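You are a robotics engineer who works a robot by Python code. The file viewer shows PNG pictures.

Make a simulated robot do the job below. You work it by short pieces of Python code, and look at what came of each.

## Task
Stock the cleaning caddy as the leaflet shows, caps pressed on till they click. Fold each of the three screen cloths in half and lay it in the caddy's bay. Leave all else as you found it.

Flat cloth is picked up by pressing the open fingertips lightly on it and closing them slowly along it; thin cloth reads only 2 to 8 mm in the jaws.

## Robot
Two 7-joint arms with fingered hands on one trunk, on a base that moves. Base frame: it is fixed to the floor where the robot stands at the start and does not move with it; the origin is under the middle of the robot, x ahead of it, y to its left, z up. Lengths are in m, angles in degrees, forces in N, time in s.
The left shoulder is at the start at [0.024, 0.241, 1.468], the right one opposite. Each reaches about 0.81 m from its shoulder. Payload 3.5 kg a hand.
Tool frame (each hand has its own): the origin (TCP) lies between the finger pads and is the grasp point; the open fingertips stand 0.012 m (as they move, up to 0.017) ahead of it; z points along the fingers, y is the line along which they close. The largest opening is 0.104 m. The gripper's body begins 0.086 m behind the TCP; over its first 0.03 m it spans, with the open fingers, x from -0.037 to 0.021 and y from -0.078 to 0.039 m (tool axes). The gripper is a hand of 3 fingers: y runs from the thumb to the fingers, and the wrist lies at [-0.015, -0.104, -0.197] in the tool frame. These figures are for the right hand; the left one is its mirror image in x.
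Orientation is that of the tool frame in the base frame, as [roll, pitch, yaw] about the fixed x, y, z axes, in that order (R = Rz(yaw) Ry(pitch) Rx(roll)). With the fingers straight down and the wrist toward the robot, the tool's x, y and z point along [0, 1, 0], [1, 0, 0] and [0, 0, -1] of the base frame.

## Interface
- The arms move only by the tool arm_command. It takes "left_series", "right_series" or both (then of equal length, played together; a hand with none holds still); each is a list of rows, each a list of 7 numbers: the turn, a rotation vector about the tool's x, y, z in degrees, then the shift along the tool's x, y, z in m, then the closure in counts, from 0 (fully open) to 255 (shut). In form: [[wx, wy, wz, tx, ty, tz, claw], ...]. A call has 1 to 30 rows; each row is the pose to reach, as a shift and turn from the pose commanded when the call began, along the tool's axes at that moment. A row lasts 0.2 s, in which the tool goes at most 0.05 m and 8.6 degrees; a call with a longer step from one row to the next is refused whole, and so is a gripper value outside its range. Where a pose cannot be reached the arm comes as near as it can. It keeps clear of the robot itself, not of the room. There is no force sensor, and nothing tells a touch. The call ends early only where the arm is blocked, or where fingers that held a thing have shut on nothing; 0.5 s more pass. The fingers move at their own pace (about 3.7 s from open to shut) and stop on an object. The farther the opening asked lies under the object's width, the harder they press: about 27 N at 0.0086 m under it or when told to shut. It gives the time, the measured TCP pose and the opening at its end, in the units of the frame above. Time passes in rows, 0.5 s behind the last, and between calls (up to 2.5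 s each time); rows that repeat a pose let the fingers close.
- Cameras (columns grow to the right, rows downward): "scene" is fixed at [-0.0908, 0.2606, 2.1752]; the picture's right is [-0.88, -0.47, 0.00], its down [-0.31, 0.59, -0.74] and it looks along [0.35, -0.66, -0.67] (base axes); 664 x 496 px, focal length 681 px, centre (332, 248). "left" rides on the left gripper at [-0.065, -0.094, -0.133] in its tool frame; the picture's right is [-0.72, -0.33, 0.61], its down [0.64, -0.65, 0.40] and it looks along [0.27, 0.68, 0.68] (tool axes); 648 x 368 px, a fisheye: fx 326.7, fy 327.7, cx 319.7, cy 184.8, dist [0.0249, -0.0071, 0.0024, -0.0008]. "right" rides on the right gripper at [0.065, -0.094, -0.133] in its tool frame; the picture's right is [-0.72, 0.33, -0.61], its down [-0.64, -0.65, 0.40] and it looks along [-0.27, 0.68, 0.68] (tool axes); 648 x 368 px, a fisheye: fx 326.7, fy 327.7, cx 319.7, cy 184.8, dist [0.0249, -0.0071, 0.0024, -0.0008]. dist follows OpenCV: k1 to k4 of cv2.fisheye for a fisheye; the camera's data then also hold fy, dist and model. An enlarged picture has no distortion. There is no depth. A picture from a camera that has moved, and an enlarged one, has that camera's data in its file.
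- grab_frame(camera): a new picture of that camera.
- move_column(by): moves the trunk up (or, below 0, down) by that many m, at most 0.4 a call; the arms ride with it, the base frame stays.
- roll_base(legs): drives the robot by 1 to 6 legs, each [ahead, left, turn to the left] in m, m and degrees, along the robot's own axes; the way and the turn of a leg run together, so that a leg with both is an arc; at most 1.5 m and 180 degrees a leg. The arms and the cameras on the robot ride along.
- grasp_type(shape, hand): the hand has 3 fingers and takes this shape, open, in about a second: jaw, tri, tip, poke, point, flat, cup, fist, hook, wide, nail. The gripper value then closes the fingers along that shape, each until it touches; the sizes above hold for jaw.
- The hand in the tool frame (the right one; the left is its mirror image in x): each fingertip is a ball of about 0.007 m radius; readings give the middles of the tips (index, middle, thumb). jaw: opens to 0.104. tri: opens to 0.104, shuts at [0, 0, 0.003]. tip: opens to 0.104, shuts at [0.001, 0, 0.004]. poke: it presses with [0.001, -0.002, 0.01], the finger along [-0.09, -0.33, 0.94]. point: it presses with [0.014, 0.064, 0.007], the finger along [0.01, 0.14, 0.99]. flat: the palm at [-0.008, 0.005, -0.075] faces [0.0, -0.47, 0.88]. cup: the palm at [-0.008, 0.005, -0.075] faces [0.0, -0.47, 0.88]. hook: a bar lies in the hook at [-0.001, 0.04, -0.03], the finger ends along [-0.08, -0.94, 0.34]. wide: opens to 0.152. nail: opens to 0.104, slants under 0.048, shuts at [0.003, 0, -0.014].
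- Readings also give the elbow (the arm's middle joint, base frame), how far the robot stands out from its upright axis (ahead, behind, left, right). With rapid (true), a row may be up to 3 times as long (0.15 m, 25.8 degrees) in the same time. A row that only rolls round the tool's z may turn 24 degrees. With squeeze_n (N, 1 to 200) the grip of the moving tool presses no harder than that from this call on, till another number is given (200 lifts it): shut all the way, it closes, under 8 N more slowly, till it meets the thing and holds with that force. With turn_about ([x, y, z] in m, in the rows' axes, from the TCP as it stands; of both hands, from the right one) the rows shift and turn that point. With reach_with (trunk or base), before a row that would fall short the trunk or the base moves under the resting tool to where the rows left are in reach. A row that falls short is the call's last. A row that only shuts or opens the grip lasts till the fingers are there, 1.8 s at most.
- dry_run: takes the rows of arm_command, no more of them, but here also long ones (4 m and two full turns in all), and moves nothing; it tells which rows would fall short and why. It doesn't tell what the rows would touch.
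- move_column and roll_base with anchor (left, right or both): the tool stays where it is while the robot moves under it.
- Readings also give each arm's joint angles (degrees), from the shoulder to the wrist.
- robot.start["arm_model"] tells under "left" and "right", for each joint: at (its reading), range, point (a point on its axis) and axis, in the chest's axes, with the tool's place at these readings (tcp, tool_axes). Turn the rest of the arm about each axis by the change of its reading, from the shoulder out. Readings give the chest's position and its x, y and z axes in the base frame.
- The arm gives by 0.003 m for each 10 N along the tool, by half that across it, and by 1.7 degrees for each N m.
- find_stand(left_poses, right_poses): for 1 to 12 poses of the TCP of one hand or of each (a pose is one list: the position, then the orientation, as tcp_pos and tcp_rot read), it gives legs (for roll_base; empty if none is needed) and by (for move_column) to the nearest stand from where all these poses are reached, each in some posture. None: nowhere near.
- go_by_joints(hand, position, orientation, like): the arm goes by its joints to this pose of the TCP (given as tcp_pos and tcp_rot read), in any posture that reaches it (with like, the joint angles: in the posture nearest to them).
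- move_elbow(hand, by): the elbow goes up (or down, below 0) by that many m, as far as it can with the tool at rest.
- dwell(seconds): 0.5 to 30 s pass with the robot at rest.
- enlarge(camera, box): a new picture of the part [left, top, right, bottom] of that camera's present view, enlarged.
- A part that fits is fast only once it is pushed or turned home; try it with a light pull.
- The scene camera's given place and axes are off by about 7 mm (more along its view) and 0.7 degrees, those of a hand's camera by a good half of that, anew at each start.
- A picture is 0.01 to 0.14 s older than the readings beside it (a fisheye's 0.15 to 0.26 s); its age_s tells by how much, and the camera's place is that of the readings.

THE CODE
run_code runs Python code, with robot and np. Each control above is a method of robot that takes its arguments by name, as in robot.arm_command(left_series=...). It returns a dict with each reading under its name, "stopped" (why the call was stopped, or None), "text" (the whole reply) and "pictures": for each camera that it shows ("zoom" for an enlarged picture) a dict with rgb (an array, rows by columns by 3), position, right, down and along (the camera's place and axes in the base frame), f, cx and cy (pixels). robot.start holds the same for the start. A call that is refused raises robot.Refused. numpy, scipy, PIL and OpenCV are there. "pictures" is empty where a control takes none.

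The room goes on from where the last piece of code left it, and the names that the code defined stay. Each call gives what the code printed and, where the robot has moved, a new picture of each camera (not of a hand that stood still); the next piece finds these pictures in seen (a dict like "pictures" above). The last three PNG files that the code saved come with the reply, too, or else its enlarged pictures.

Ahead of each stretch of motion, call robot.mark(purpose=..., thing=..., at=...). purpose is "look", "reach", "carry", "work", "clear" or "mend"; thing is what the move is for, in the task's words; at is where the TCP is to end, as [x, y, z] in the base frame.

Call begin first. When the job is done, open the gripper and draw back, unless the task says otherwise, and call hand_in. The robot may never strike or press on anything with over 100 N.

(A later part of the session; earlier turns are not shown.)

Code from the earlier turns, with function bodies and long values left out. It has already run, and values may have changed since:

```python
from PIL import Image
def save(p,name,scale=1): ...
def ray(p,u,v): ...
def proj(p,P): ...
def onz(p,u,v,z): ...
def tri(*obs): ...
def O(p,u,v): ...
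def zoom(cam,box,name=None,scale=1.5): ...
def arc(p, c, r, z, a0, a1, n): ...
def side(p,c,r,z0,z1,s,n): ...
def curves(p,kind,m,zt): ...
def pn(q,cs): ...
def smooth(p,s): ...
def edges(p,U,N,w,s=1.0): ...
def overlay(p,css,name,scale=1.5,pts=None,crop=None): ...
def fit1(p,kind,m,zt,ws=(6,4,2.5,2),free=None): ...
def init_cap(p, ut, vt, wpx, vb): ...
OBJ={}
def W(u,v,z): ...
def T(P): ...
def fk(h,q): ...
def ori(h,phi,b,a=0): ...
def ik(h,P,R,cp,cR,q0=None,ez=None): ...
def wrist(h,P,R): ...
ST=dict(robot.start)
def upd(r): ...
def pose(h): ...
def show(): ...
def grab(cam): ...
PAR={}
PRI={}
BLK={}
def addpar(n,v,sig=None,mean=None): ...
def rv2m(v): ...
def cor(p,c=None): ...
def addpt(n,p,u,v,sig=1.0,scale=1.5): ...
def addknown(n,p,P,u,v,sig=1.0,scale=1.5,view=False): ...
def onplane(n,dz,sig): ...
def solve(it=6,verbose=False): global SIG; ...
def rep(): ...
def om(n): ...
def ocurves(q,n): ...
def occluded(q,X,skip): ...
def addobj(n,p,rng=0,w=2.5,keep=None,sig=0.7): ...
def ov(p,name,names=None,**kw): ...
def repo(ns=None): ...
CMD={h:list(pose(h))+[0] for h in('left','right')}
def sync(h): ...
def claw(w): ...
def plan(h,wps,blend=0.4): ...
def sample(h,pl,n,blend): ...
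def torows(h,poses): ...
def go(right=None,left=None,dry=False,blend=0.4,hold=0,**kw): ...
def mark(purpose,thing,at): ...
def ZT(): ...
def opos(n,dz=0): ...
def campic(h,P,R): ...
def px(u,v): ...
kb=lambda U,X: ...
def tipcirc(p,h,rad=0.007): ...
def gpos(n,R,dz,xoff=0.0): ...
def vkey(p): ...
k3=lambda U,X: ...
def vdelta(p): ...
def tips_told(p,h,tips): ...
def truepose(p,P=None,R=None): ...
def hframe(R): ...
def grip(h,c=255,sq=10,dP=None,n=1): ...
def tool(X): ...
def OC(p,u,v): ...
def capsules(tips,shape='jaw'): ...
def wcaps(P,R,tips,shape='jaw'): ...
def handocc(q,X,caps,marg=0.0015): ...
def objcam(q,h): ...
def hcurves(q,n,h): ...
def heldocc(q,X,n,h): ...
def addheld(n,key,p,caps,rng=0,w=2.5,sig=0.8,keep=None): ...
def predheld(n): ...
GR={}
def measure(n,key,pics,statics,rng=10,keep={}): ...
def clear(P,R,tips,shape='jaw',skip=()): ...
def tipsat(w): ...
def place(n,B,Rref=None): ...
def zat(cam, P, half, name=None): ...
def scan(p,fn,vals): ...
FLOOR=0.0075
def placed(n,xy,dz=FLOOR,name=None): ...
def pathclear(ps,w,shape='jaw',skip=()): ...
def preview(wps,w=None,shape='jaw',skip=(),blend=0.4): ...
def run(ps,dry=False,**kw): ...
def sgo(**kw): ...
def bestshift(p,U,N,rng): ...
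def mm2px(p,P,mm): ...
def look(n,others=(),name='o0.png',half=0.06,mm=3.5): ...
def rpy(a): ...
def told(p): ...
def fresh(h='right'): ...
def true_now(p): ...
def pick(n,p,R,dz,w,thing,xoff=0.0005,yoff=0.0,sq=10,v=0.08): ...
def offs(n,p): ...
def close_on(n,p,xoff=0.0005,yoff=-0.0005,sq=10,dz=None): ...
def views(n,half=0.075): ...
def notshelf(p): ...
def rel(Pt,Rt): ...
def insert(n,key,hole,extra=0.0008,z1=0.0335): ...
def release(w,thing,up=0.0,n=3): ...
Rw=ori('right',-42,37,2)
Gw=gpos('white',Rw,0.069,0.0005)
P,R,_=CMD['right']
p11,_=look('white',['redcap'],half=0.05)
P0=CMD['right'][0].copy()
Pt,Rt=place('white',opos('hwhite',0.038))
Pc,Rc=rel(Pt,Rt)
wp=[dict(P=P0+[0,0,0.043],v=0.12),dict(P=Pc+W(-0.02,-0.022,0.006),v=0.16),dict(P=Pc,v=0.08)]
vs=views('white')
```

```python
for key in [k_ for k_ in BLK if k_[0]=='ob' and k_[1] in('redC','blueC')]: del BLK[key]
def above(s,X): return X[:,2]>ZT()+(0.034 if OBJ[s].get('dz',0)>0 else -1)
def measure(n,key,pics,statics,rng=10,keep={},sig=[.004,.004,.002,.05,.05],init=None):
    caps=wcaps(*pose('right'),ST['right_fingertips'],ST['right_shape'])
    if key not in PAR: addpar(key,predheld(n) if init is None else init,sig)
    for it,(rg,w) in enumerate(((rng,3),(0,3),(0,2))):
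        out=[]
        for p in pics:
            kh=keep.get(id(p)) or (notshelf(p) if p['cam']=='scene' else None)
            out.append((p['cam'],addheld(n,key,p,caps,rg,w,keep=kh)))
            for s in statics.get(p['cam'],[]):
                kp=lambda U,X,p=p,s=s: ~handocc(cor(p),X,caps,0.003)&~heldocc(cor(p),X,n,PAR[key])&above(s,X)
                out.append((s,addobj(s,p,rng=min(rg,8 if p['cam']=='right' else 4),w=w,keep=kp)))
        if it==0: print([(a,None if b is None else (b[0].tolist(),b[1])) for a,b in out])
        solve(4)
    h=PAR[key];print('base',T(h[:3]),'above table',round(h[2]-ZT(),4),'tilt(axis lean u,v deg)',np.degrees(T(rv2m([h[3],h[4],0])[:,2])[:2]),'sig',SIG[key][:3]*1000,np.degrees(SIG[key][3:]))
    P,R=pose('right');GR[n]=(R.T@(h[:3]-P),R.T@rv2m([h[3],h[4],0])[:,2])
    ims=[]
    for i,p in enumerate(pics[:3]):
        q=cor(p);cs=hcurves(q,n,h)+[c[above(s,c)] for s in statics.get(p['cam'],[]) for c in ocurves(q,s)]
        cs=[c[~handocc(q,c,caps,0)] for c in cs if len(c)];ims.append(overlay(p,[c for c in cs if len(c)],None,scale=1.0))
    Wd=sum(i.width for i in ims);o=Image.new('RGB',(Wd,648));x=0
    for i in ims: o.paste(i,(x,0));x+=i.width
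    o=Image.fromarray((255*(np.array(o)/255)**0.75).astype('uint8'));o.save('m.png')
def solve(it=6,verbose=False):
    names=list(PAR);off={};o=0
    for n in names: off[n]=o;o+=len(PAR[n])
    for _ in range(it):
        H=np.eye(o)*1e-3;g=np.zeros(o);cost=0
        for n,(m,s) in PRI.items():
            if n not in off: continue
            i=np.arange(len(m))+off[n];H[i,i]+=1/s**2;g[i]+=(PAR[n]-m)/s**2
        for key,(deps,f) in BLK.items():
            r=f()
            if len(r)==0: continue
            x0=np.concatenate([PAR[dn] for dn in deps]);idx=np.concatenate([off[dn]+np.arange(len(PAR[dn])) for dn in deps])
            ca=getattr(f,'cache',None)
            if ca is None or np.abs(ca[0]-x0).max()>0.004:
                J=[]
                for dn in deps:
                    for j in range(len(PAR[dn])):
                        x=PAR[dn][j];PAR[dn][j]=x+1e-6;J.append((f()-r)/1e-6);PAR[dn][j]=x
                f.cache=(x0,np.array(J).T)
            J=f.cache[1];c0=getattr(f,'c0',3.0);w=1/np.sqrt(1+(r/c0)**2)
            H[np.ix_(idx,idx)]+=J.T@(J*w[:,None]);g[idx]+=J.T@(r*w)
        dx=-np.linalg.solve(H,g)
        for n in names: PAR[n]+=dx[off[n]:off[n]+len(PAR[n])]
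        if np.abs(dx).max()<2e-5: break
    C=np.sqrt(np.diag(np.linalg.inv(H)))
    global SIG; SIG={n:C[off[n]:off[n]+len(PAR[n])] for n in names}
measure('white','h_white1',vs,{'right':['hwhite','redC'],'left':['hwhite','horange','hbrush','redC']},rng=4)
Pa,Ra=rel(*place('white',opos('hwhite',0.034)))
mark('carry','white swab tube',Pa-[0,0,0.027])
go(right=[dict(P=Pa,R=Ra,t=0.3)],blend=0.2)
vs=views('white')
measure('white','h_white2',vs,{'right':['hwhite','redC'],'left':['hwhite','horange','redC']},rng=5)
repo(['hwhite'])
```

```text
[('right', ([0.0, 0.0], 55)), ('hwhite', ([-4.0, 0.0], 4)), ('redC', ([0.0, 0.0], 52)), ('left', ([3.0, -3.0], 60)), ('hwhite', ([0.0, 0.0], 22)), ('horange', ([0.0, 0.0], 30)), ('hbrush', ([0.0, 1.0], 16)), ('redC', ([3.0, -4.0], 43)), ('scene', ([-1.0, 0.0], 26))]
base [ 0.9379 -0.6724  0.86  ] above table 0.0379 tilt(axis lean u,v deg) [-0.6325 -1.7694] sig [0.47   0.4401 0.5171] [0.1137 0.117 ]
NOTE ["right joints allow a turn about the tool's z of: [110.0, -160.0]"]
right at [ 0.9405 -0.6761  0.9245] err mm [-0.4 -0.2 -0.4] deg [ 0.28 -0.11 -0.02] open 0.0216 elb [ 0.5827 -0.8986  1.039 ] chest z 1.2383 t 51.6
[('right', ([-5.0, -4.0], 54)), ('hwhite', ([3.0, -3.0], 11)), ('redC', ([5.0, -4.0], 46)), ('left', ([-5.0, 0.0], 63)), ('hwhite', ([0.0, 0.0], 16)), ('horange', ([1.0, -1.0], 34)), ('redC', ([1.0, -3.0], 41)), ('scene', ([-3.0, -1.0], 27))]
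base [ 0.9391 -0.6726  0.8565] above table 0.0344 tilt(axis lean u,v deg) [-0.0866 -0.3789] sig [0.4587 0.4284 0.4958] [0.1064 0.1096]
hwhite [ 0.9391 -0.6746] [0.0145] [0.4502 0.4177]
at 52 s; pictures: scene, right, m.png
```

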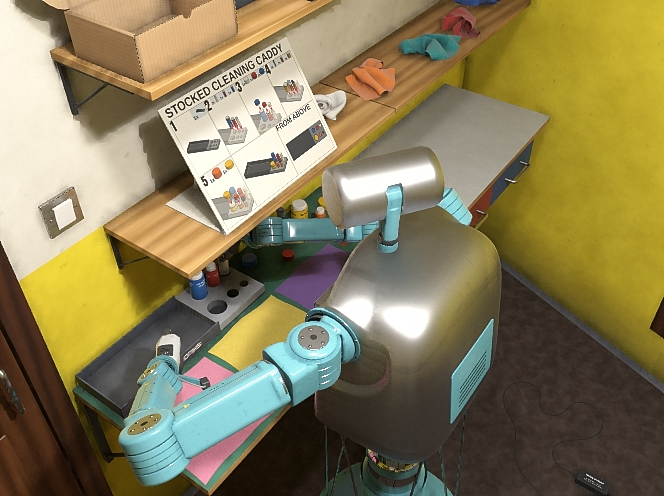

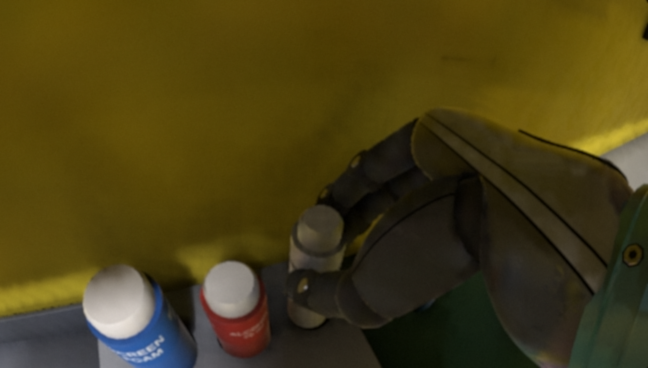

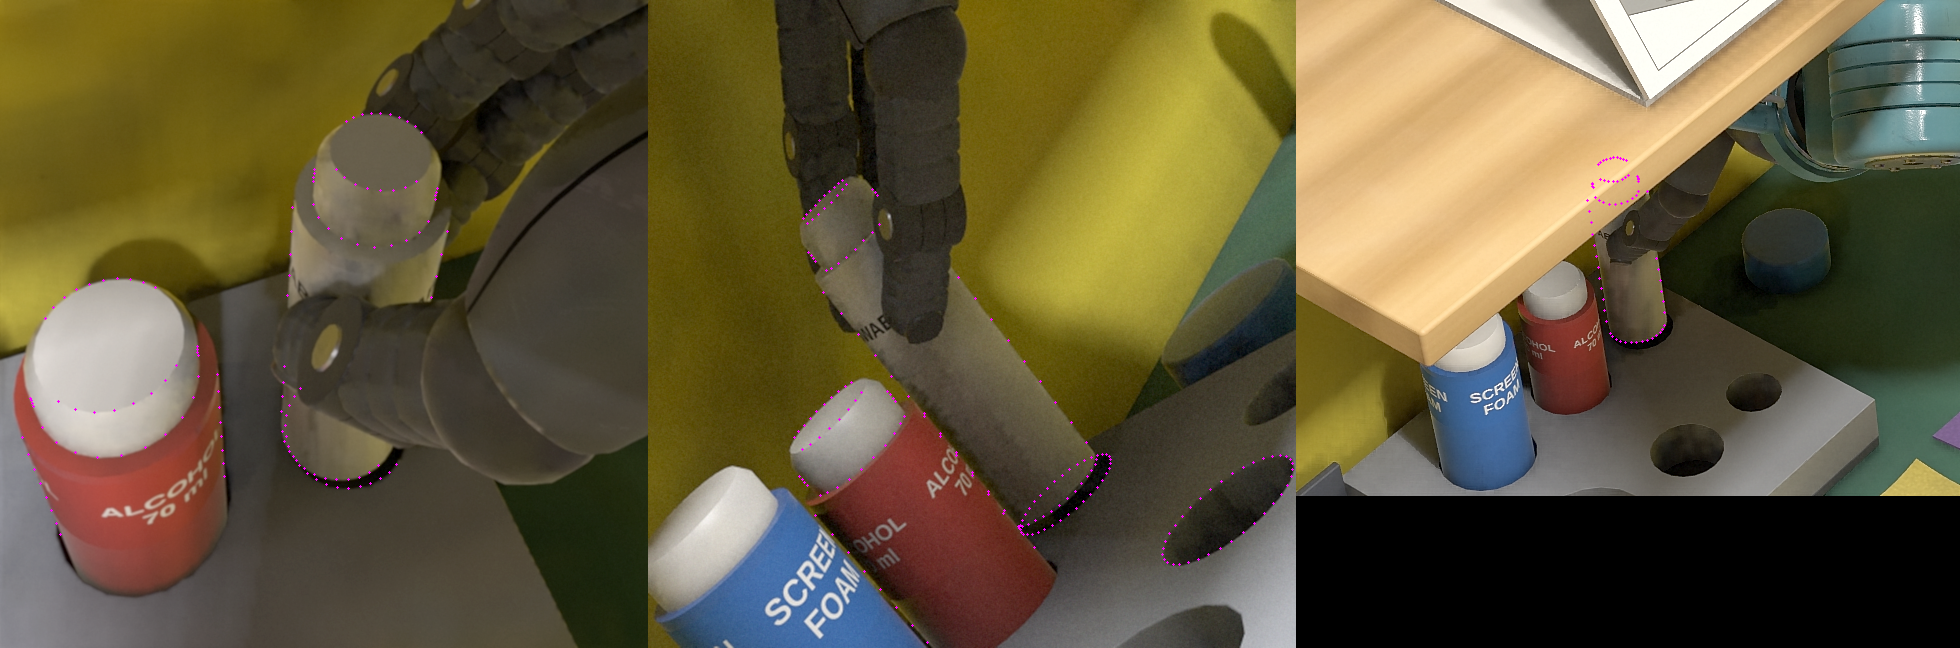

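```python
def align(n,B,key,statics,tol=0.0007,thing='',vw=None):
    P,R,c=CMD['right'];d=B-PAR[key][:3]
    go(right=[dict(P=P+d,t=0.2)],blend=0.2)
P,R,c=CMD['right'];d=opos('hwhite',0.033)-PAR['h_white2'][:3]
go(right=[dict(P=P+d,t=0.2)],blend=0.2)
vs=views('white')
measure('white','h_white3',vs,{'right':['hwhite','redC'],'left':['hwhite','horange','redC']},rng=8)
print('off mm',T(PAR['h_white3'][:3]-opos('hwhite',0.0305))*1000)
```

```text
NOTE ["right joints allow a turn about the tool's z of: [110.0, -160.0]"]
right at [ 0.9406 -0.6777  0.9229] err mm [-0.3  0.2 -0.6] deg [ 0.28 -0.11 -0.02] open 0.0216 elb [ 0.5819 -0.8998  1.039 ] chest z 1.2383 t 52.2
[('right', ([5.0, -1.0], 55)), ('hwhite', ([8.0, -8.0], 9)), ('redC', ([8.0, 3.0], 51)), ('left', ([-2.0, 3.0], 53)), ('hwhite', ([0.0, 2.0], 16)), ('horange', ([2.0, 1.0], 34)), ('redC', ([0.0, 0.0], 43)), ('scene', ([1.0, -1.0], 27))]
base [ 0.9395 -0.6748  0.8548] above table 0.0327 tilt(axis lean u,v deg) [0.3557 0.0395] sig [0.4495 0.4181 0.4773] [0.1034 0.1038]
off mm [ 0.5552 -0.2394  2.2062]
at 52 s; pictures: scene, m.png
```

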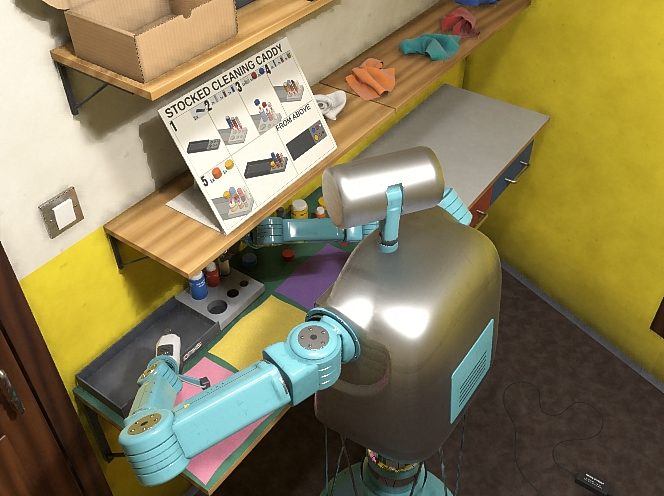

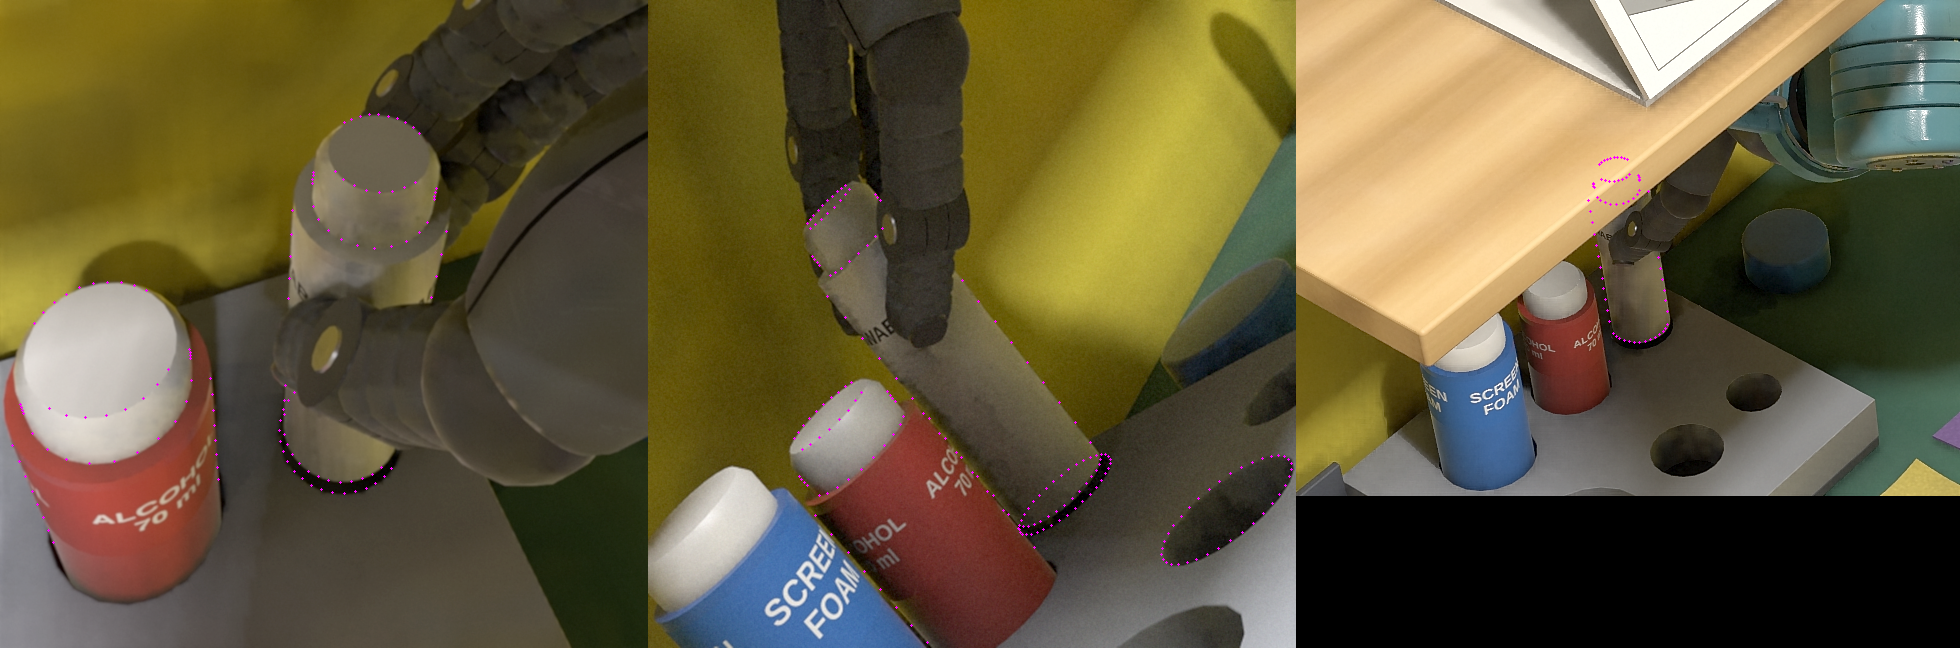

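```python
def insert(n,key,hole,extra=0.0008):
    d=opos(hole,FLOOR-extra)-PAR[key][:3];P,R,c=CMD['right'];print('shift',T(d)*1000)
    go(right=[dict(P=P+[d[0],d[1],-0.001],t=0.15),dict(P=P+d,v=0.04)])
    fresh();h=predheld(n);print('base now',T(h[:3]),'above floor mm',(h[2]-ZT()-FLOOR)*1000)
    l=zat('left',opos(hole,0.05),0.075);overlay(l,hcurves(cor(l),n,np.r_[opos(hole,FLOOR),0,0]),'o1.png',scale=1.2)
    return h
mark('carry','white swab tube',CMD['right'][0]-[0,0,0.026])
h=insert('white','h_white3','hwhite')
```

```text
shift [ -0.5552   0.2394 -26.0062]
NOTE ["right joints allow a turn about the tool's z of: [100.0, -150.0]"]
right at [ 0.9405 -0.6773  0.898 ] err mm [0.2 0.3 0.5] deg [ 0.36 -0.17  0.08] open 0.0219 elb [ 0.5751 -0.8947  1.0311] chest z 1.2383 t 53.7
base now [ 0.9395 -0.6742  0.8299] above floor mm 0.29157108829797745
at 54 s; pictures: scene, right, o1.png
```

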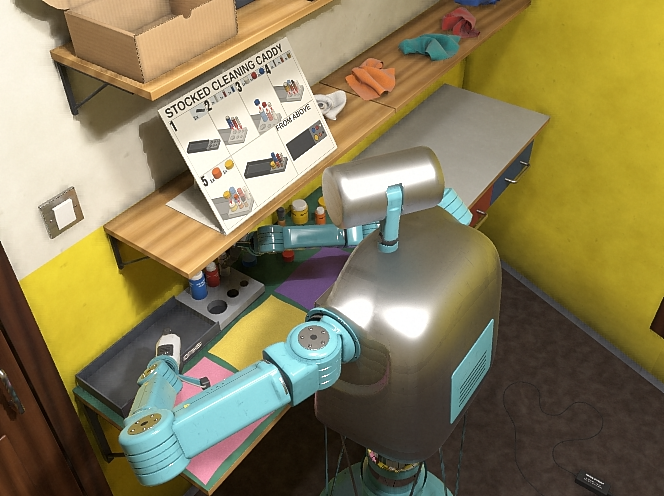

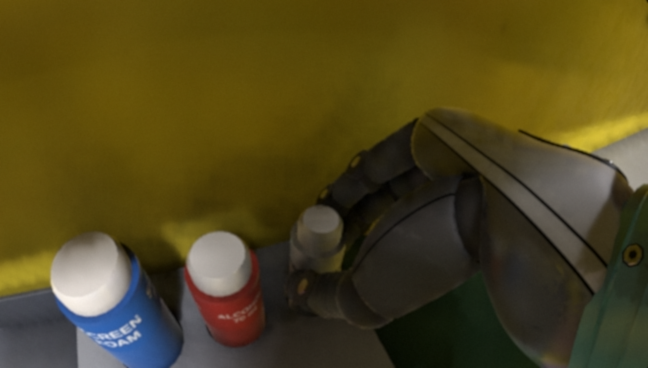

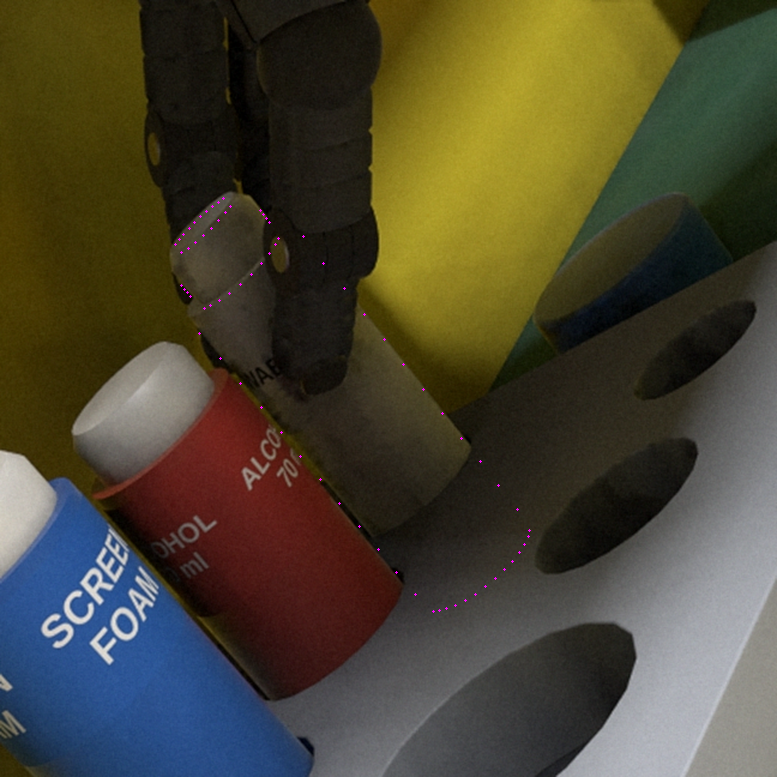

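```python
placed('white',opos('hwhite')[:2])
def tipsat(w,shape='jaw'):
    if shape=='tip': return [[0.001,w/2+.007,0.004],[-0.0108,w/2+.0065,0.004],[0,-w/2-.0075,0.003]]
    return [[0.006,w/2+.0065,0.0042],[-0.0108,w/2+.0065,0.004],[0,-w/2-.0075,0.003]]
for n in('blue','red','white'):
    m=om(n+'C')
    for shape,dz in(('jaw',0.0168),('tip',0.013)):
        for phi in(-30,-38,-46):
            R=ori('right',phi,35,1);print(n,shape,phi,clear(opos(n+'C',FLOOR+m[3]+dz),R,tipsat(2*m[2]+0.008,shape),shape,skip=[n+'C']))
```

```text
blue jaw -30 {'wall': 6.5, 'redC': 20.7, 'shelf': np.float64(33.9)}
blue jaw -38 {'wall': 9.4, 'redC': 16.8, 'shelf': np.float64(33.9)}
blue jaw -46 {'wall': 11.6, 'redC': 13.2, 'shelf': np.float64(33.9)}
blue tip -30 {'wall': 8.2, 'redC': 30.5, 'shelf': np.float64(37.7)}
blue tip -38 {'wall': 11.6, 'redC': 26.5, 'shelf': np.float64(37.7)}
blue tip -46 {'wall': 14.2, 'redC': 22.7, 'shelf': np.float64(37.7)}
red jaw -30 {'wall': 8.3, 'blueC': 15.9, 'whiteC': 8.8}
red jaw -38 {'wall': 11.5, 'blueC': 11.9, 'whiteC': 4.1}
red jaw -46 {'wall': 13.4, 'blueC': 8.0, 'whiteC': 0.1}
red tip -30 {'wall': 10.0, 'blueC': 15.9, 'whiteC': 17.6}
red tip -38 {'wall': 13.7, 'blueC': 11.9, 'whiteC': 13.4}
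red tip -46 {'wall': 16.0, 'blueC': 8.0, 'whiteC': 9.5}
white jaw -30 {'wall': 10.9, 'redC': 17.3}
white jaw -38 {'wall': 14.5, 'redC': 13.9}
white jaw -46 {'wall': 16.0, 'redC': 10.8}
white tip -30 {'wall': 12.6, 'redC': 16.5}
white tip -38 {'wall': 16.7, 'redC': 13.1}
white tip -46 {'wall': 18.7, 'redC': 9.7}
at 54 s; pictures: none, as the robot has not moved
```

```python
release(0.038,'white swab tube',0.0008,n=2)
Rc_=ori('right',-38,36,0.5)
Gc=opos('bluecap',0.013);Hc=Gc-0.075*Rc_[:,2]
P,R,_=CMD['right']
wp=[dict(P=P-0.055*R[:,2],v=0.12),dict(P=W(0.905,-0.785,0.93),R=Rc_,c=claw(0.07),v=0.18),dict(P=Hc,v=0.15,c=claw(0.08))]
preview(wp);print(clear(Hc,Rc_,tipsat(0.104)),clear(Gc,Rc_,tipsat(0.056,'tip'),'tip'))
mark('reach','blue cap',Gc)
sgo(right=wp)
r=upd(robot.grasp_type(shape='tip',hand='right'));CMD['right'][2]=0
print(ST['right_fingertips'],ST['right_opening'])
```

```text
NOTE ["right joints allow a turn about the tool's z of: [100.0, -150.0]"]
right at [ 0.9404 -0.6774  0.8978] err mm [ 0.1  0.2 -0.5] deg [ 0.28 -0.11  0.08] open 0.0381 elb [ 0.5751 -0.8947  1.0311] chest z 1.2383 t 55.1
clearances {'wall': 14.0, 'block': 31.2, 'redC': 11.2, 'whiteC': 0.8, 'shelf': np.float64(38.8)}
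{'wall': 18.5, 'brush': 34.4} {'wall': 12.0, 'table': 1.3, 'block': 35.9, 'bluecap': 5.3}
NOTE ["right joints allow a turn about the tool's z of: [140.0, -140.0]"]
right at [ 0.9086 -0.806   0.8949] err mm [ 0.7 -0.4 -0.9] deg [ 0.04 -0.11 -0.11] open 0.0794 elb [ 0.519  -1.0056  1.049 ] chest z 1.2369 t 57.4
[[-0.0004, 0.0583, 0.0018], [-0.0094, -0.0037, -0.0456], [0.0004, -0.0595, 0.0029]] 0.0964
at 58 s; pictures: scene, right
```

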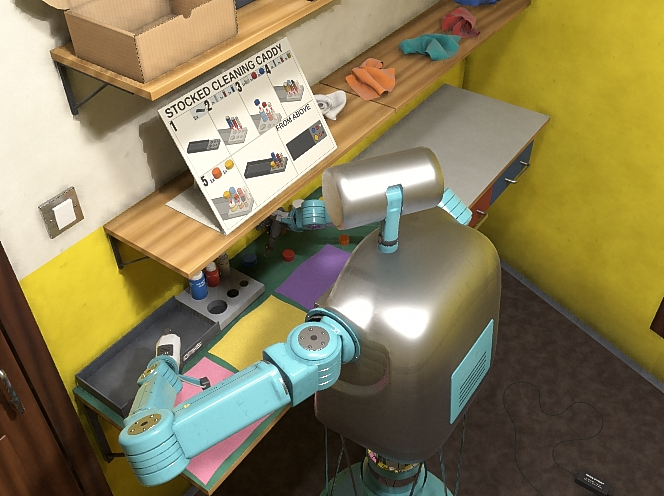

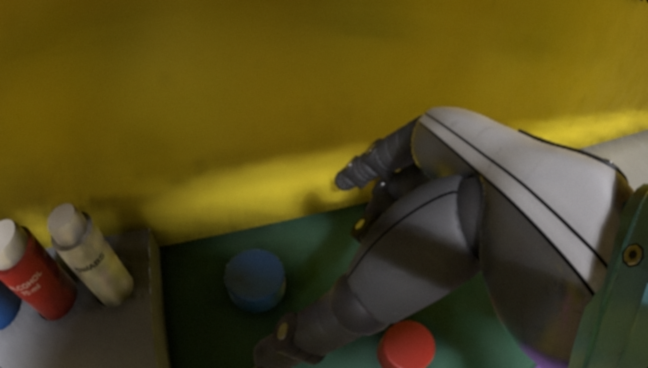

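```python
def capsules(tips,shape='jaw'):
    ti,tm,tt=[np.array(t,float) for t in tips];C=[]
    for t,mx,ex in((ti,0.008,0.0),(tm,-0.013,0.004)):
        if shape=='tip' and t is tm:
            a=np.array([-0.0094,-0.0037,-0.0456]);D=np.array([-0.011,0.013,-0.036]);Pp=np.array([-0.012,0.036,-0.040]);M=np.array([mx,0.025,-0.080])
            C+=[(a,D,0.008),(D,Pp,0.0092),(Pp,M,0.0105)];continue
        s=(t[1]-0.024);dx=(mx-t[0])
        D=t+[dx*.25,0.0045+ex*.6-0.0*s,-0.019];Pp=t+[dx*.5,0.0135+ex-0.2*s,-0.040];M=np.array([mx,0.025,-0.080])
        C+=[(t,D,0.008),(D,Pp,0.0092),(Pp,M,0.0105)]
    s=(-tt[1]-0.0277)
    I=tt+[0,-0.010+0.3*s,-0.021];M=np.array([0,-0.040-0.1*s,-0.052])
    C+=[(tt,I,0.009),(I,M,0.0105),(M,M+[0,0,-.001],0.0135),(M+[0,.008,-.012],np.array([0,-0.025,-0.095]),0.016),(np.array([0,0.02,-0.09]),np.array([-0.005,-0.05,-0.13]),0.024),(np.array([-0.018,0.015,-0.088]),np.array([-0.018,-0.04,-0.13]),0.016)]
    return C
def pathclear(ps,w,shape='jaw',skip=()):
    out={}
    for P,R,c in ps:
        for k_,v in clear(P,R,tipsat(0.104*(1-c/255) if w is None else w,shape),shape,skip).items():
            if k_=='shelf' and T(wrist('right',P,R))[0]<0.72-0.06: continue
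            out[k_]=float(min(out.get(k_,99),v))
    return out
fresh()
p12,_=look('bluecap',['redcap','whiteC','redC'],half=0.05)
Pt,Rt=true_now(p12);Hf=hframe(Rc_)
XO=0.0023
G=opos('bluecap',0.014)-Hf@np.array([XO,0,0])
print(T(G-Pt),T(CMD['right'][0]-Pt))
Gcm=G+0.5*(CMD['right'][0]-Pt)
wp=[dict(P=Gcm-0.035*Rc_[:,2],c=claw(0.066),t=1.35),dict(P=Gcm,c=claw(0.056),v=0.07)]
preview(wp,shape='tip')
```

```text
[(array([ 4., -4.]), 44), (array([ 1., -5.]), 24), (array([ 4., -1.]), 51), (array([0., 0.]), 52)]
view delta [0.1724 0.9077 0.0388] [-0.0316  0.1224 -0.1453]
bluecap [ 0.9356 -0.7715] [0.021  0.0181] [0.4049 0.3728]
[ 0.0257  0.0316 -0.0591] [-0.0006 -0.0007  0.0006]
clearances {'wall': 13.6, 'bluecap': 5.5, 'table': 2.6, 'block': 38.4}
at 61 s; pictures: o0.png
```

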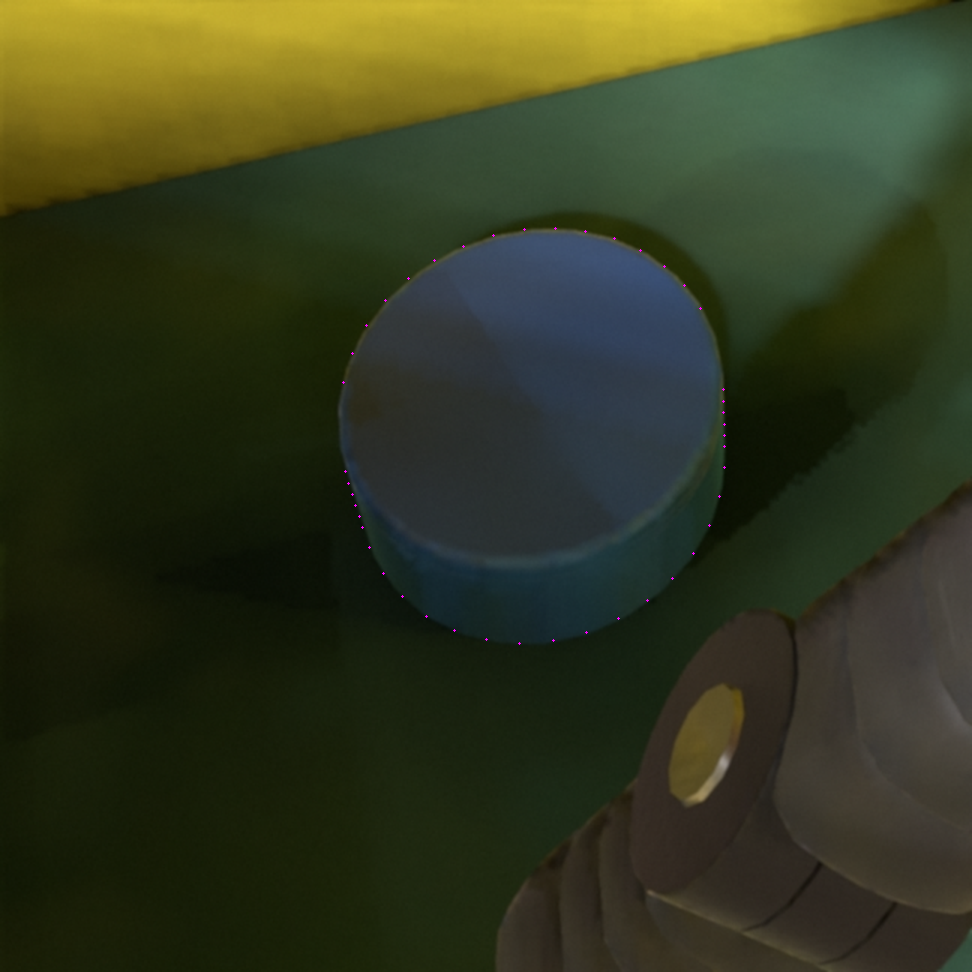

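```python
mark('reach','blue cap',G)
sgo(right=wp);fresh()
p13,_=look('bluecap',['whiteC'],half=0.05,mm=2.5)
o,Hf=offs('bluecap',p13)
Pt,Rt=true_now(p13);print('tips rel TCP',np.array(ST['right_fingertips'])@Rt.T@Hf*1000)
l=zat('left',opos('bluecap',0.02),0.06,'l.png')
```

```text
NOTE ["right joints allow a turn about the tool's z of: [100.0, -100.0]"]
right at [ 0.934  -0.7735  0.836 ] err mm [ 0.2  0.1 -0.3] deg [-0.06 -0.24 -0.13] open 0.0559 elb [ 0.5362 -0.9557  1.023 ] chest z 1.2369 t 64.1
[(array([ 1., -3.]), 26), (array([ 1., -2.]), 50)]
view delta [-0.2649  0.3458 -0.2629] [-0.014   0.0319 -0.0237]
bluecap [ 0.9357 -0.7715] [0.021  0.0181] [0.4025 0.37  ]
obj base rel TCP (x,y,z) mm [  2.3662   0.4612 -13.8685]
tips rel TCP [[  2.2705  34.5329  -2.9297]
 [-33.8072  -4.0478  32.8729]
 [  2.0133 -35.9651  -3.4912]]
at 64 s; pictures: scene, right, o0.png, l.png
```

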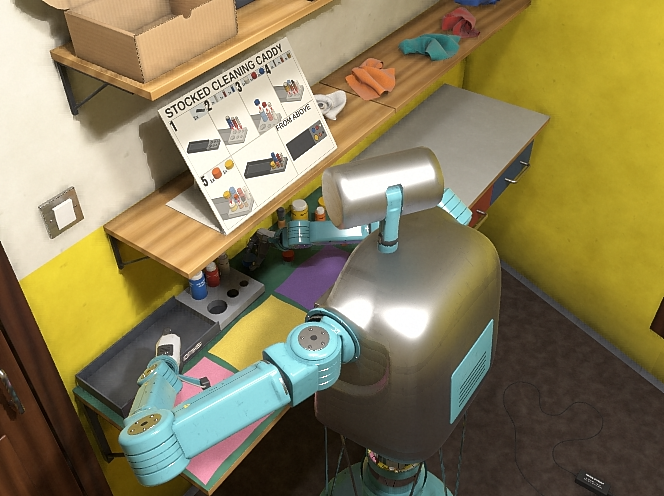

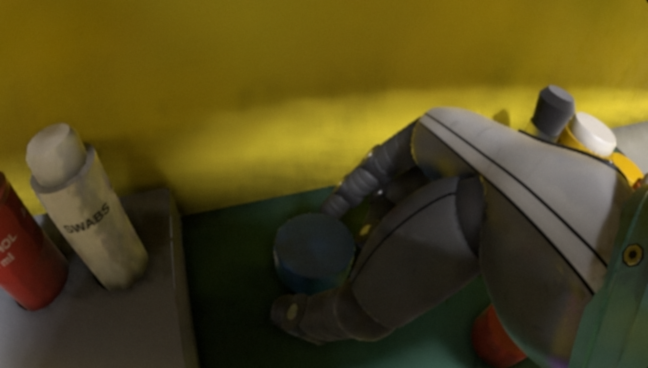

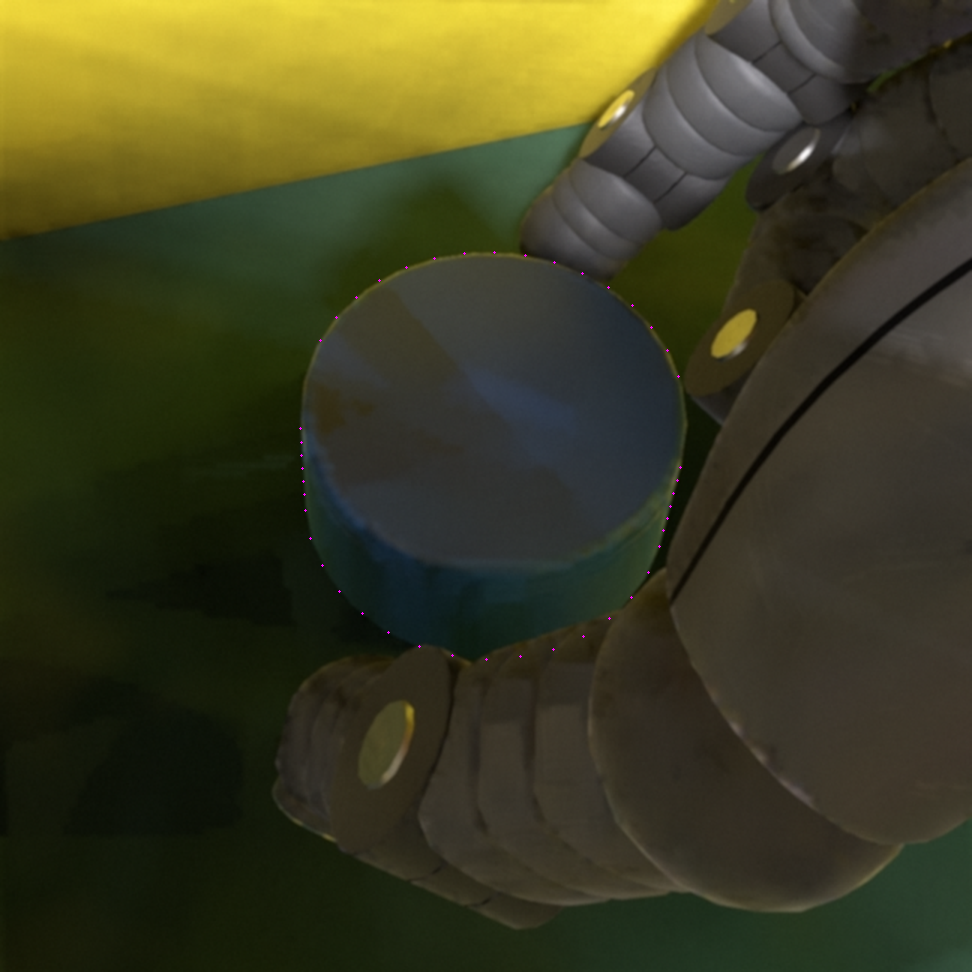

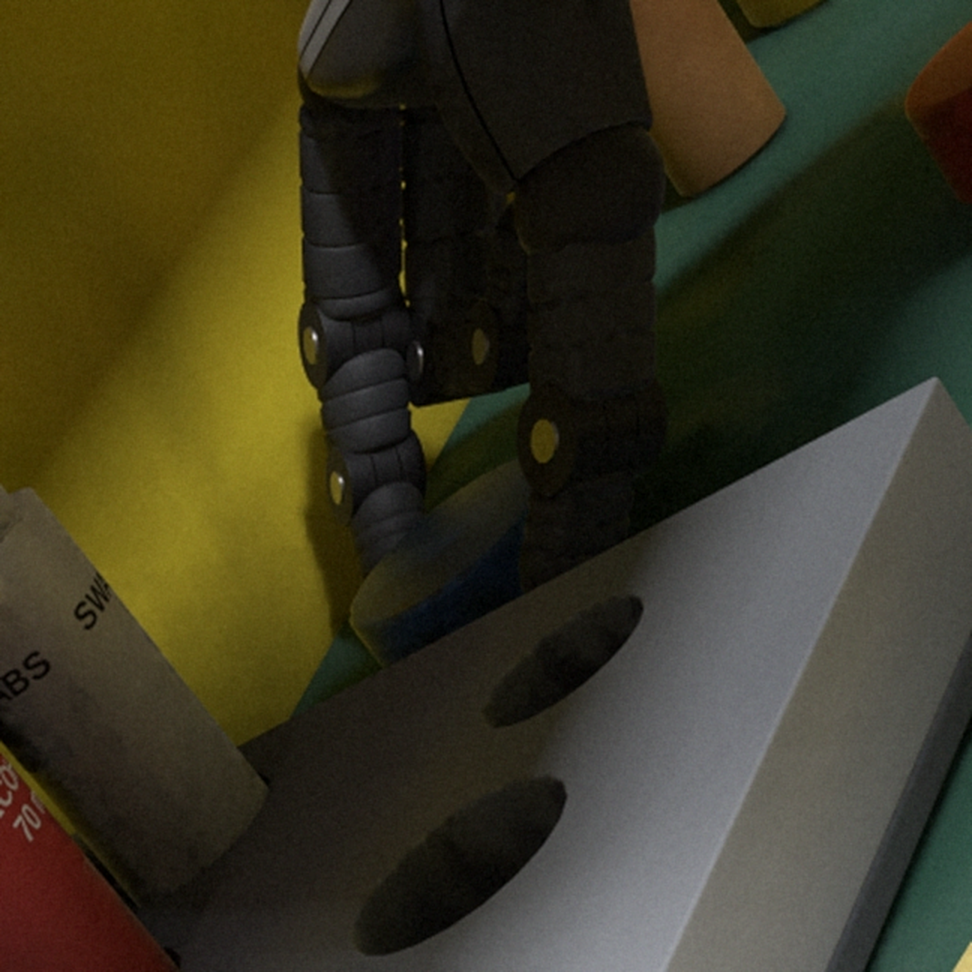

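```python
mark('reach','blue cap',G)
close_on('bluecap',p13,xoff=0.0023,yoff=0.0002,sq=20)
fresh()
def top(n): return opos(n,FLOOR+om(n)[6])
P0=CMD['right'][0].copy()
Pt,Rt=place('bluecap',top('blueC')+[0,0,0.005]);Pc,Rc=rel(Pt,Rt)
wp=[dict(P=P0+W(-0.01,0,0.03),v=0.12),dict(P=W(0.89,-0.745,Pc[2]-0.01),v=0.18),dict(P=W(0.895,-0.68,Pc[2]+0.003),v=0.18),dict(P=Pc+W(-0.012,-0.025,0.003),v=0.18),dict(P=Pc,v=0.08)]
preview(wp,0.04,'tip');print(T(Pc))
def heldclear(n,wps):
    pl=plan('right',wps);nn=int(np.ceil((pl[0][-1]+0.4)/0.2));ps=sample('right',pl,nn,0.4);out={};m0=om(n)
    pts_=[tuple(CMD['right'])]+ps
    for a,b in zip(pts_[:-1],pts_[1:]):
        for t in np.linspace(0,1,5):
            B=a[0]*(1-t)+b[0]*t+b[1]@GR[n][0]
            for o,ob in OBJ.items():
                if ob.get('gone') or ob['kind']=='hole': continue
                m=om(o);dr=np.hypot(*(B[:2]-m[:2]))-m[2]-m0[2]-(0.003 if ob['kind']=='brush' else 0);dz=B[2]-(ZT()+ob.get('dz',0)+m[-1])
                d=max(dr,dz)
                if d<0.03: out[o]=min(out.get(o,99),round(float(d*1000),1))
            Bt=T(B);d=max(0.818-Bt[0]-m0[2],-0.703-Bt[1]-m0[2],B[2]-ZT()-0.031)
            if d<0.03: out['block']=min(out.get('block',99),round(float(d*1000),1))
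    print('held clearances',out)
heldclear('bluecap',wp)
```

```text
obj base rel TCP (x,y,z) mm [  2.3662   0.4612 -13.8685]
NOTE ["right joints allow a turn about the tool's z of: [100.0, -100.0]"]
right at [ 0.934  -0.7736  0.8362] err mm [ 0.1  0.  -0.1] deg [-0.06 -0.24 -0.13] open 0.0335 elb [ 0.5362 -0.9557  1.023 ] chest z 1.2369 t 65.9
[[0.0003, 0.0231, 0.0041], [-0.0087, -0.0041, -0.0544], [0.0002, -0.0261, 0.0031]]
clearances {'wall': 17.6, 'table': 5.7, 'shelf': 18.2, 'whiteC': 20.7, 'redC': 25.4, 'blueC': 10.2}
[ 0.9362 -0.5731  0.9541]
held clearances {'whiteC': 13.4, 'redC': 19.7, 'blueC': 5.0}
at 66 s; pictures: scene, right
```

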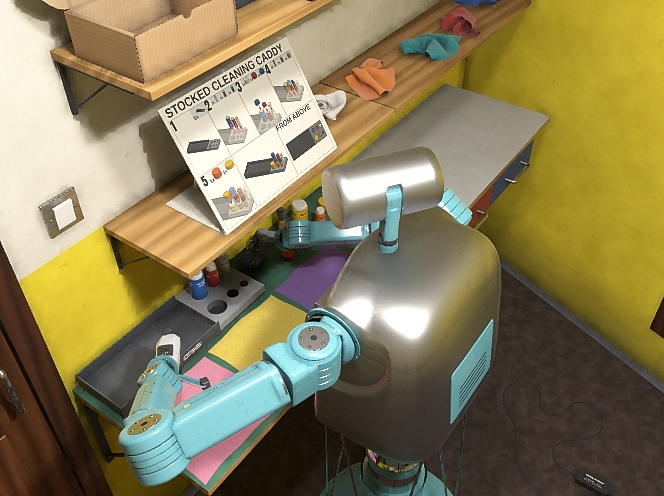

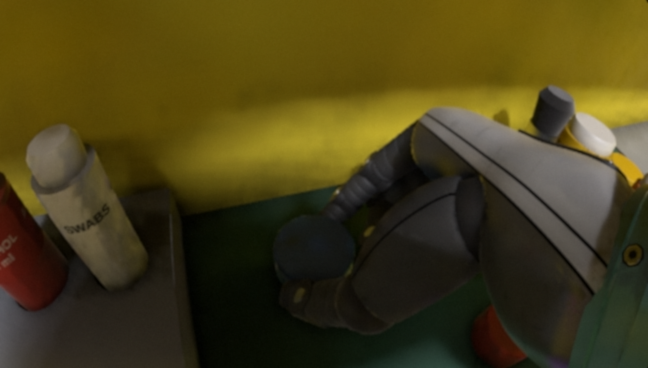

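```python
mark('carry','blue cap',Pt-[0,0,0.017])
sgo(right=wp)
def cviews(n,b):
    fresh();h=predheld(n);c=h[:3]+[0,0,-0.005]
    return [zoom('right',[235,175,395,345]),zat('left',c,0.055),zat('scene',c,0.05)]
vs=cviews('bluecap','blueC')
measure('bluecap','h_bc1',vs[:2],{'right':['blueC'],'left':['blueC','redC']},rng=10,sig=[.003,.003,.002,.1,.1])
print('off mm',T(PAR['h_bc1'][:3]-top('blueC'))*1000)
save(vs[0],'a.png',1.5);save(vs[1],'b.png',1.5)
```

```text
NOTE ["right joints allow a turn about the tool's z of: [80.0, -150.0]"]
right at [ 0.9363 -0.5728  0.9539] err mm [ 0.1  0.4 -0.2] deg [-0.04 -0.05 -0.11] open 0.0335 elb [ 0.606  -0.8267  1.053 ] chest z 1.2383 t 68.6
[('right', ([-1.0, 9.0], 22)), ('blueC', None), ('left', ([10.0, 10.0], 24)), ('blueC', ([0.0, -2.0], 39)), ('redC', ([0.0, -1.0], 38))]
base [ 0.9376 -0.5706  0.9381] above table 0.1159 tilt(axis lean u,v deg) [-0.1772 -0.4413] sig [0.6247 0.6604 0.4685] [0.4208 0.2958]
off mm [-0.8955  1.1791  2.7166]
at 69 s; pictures: scene, right, m.png, a.png, b.png
```

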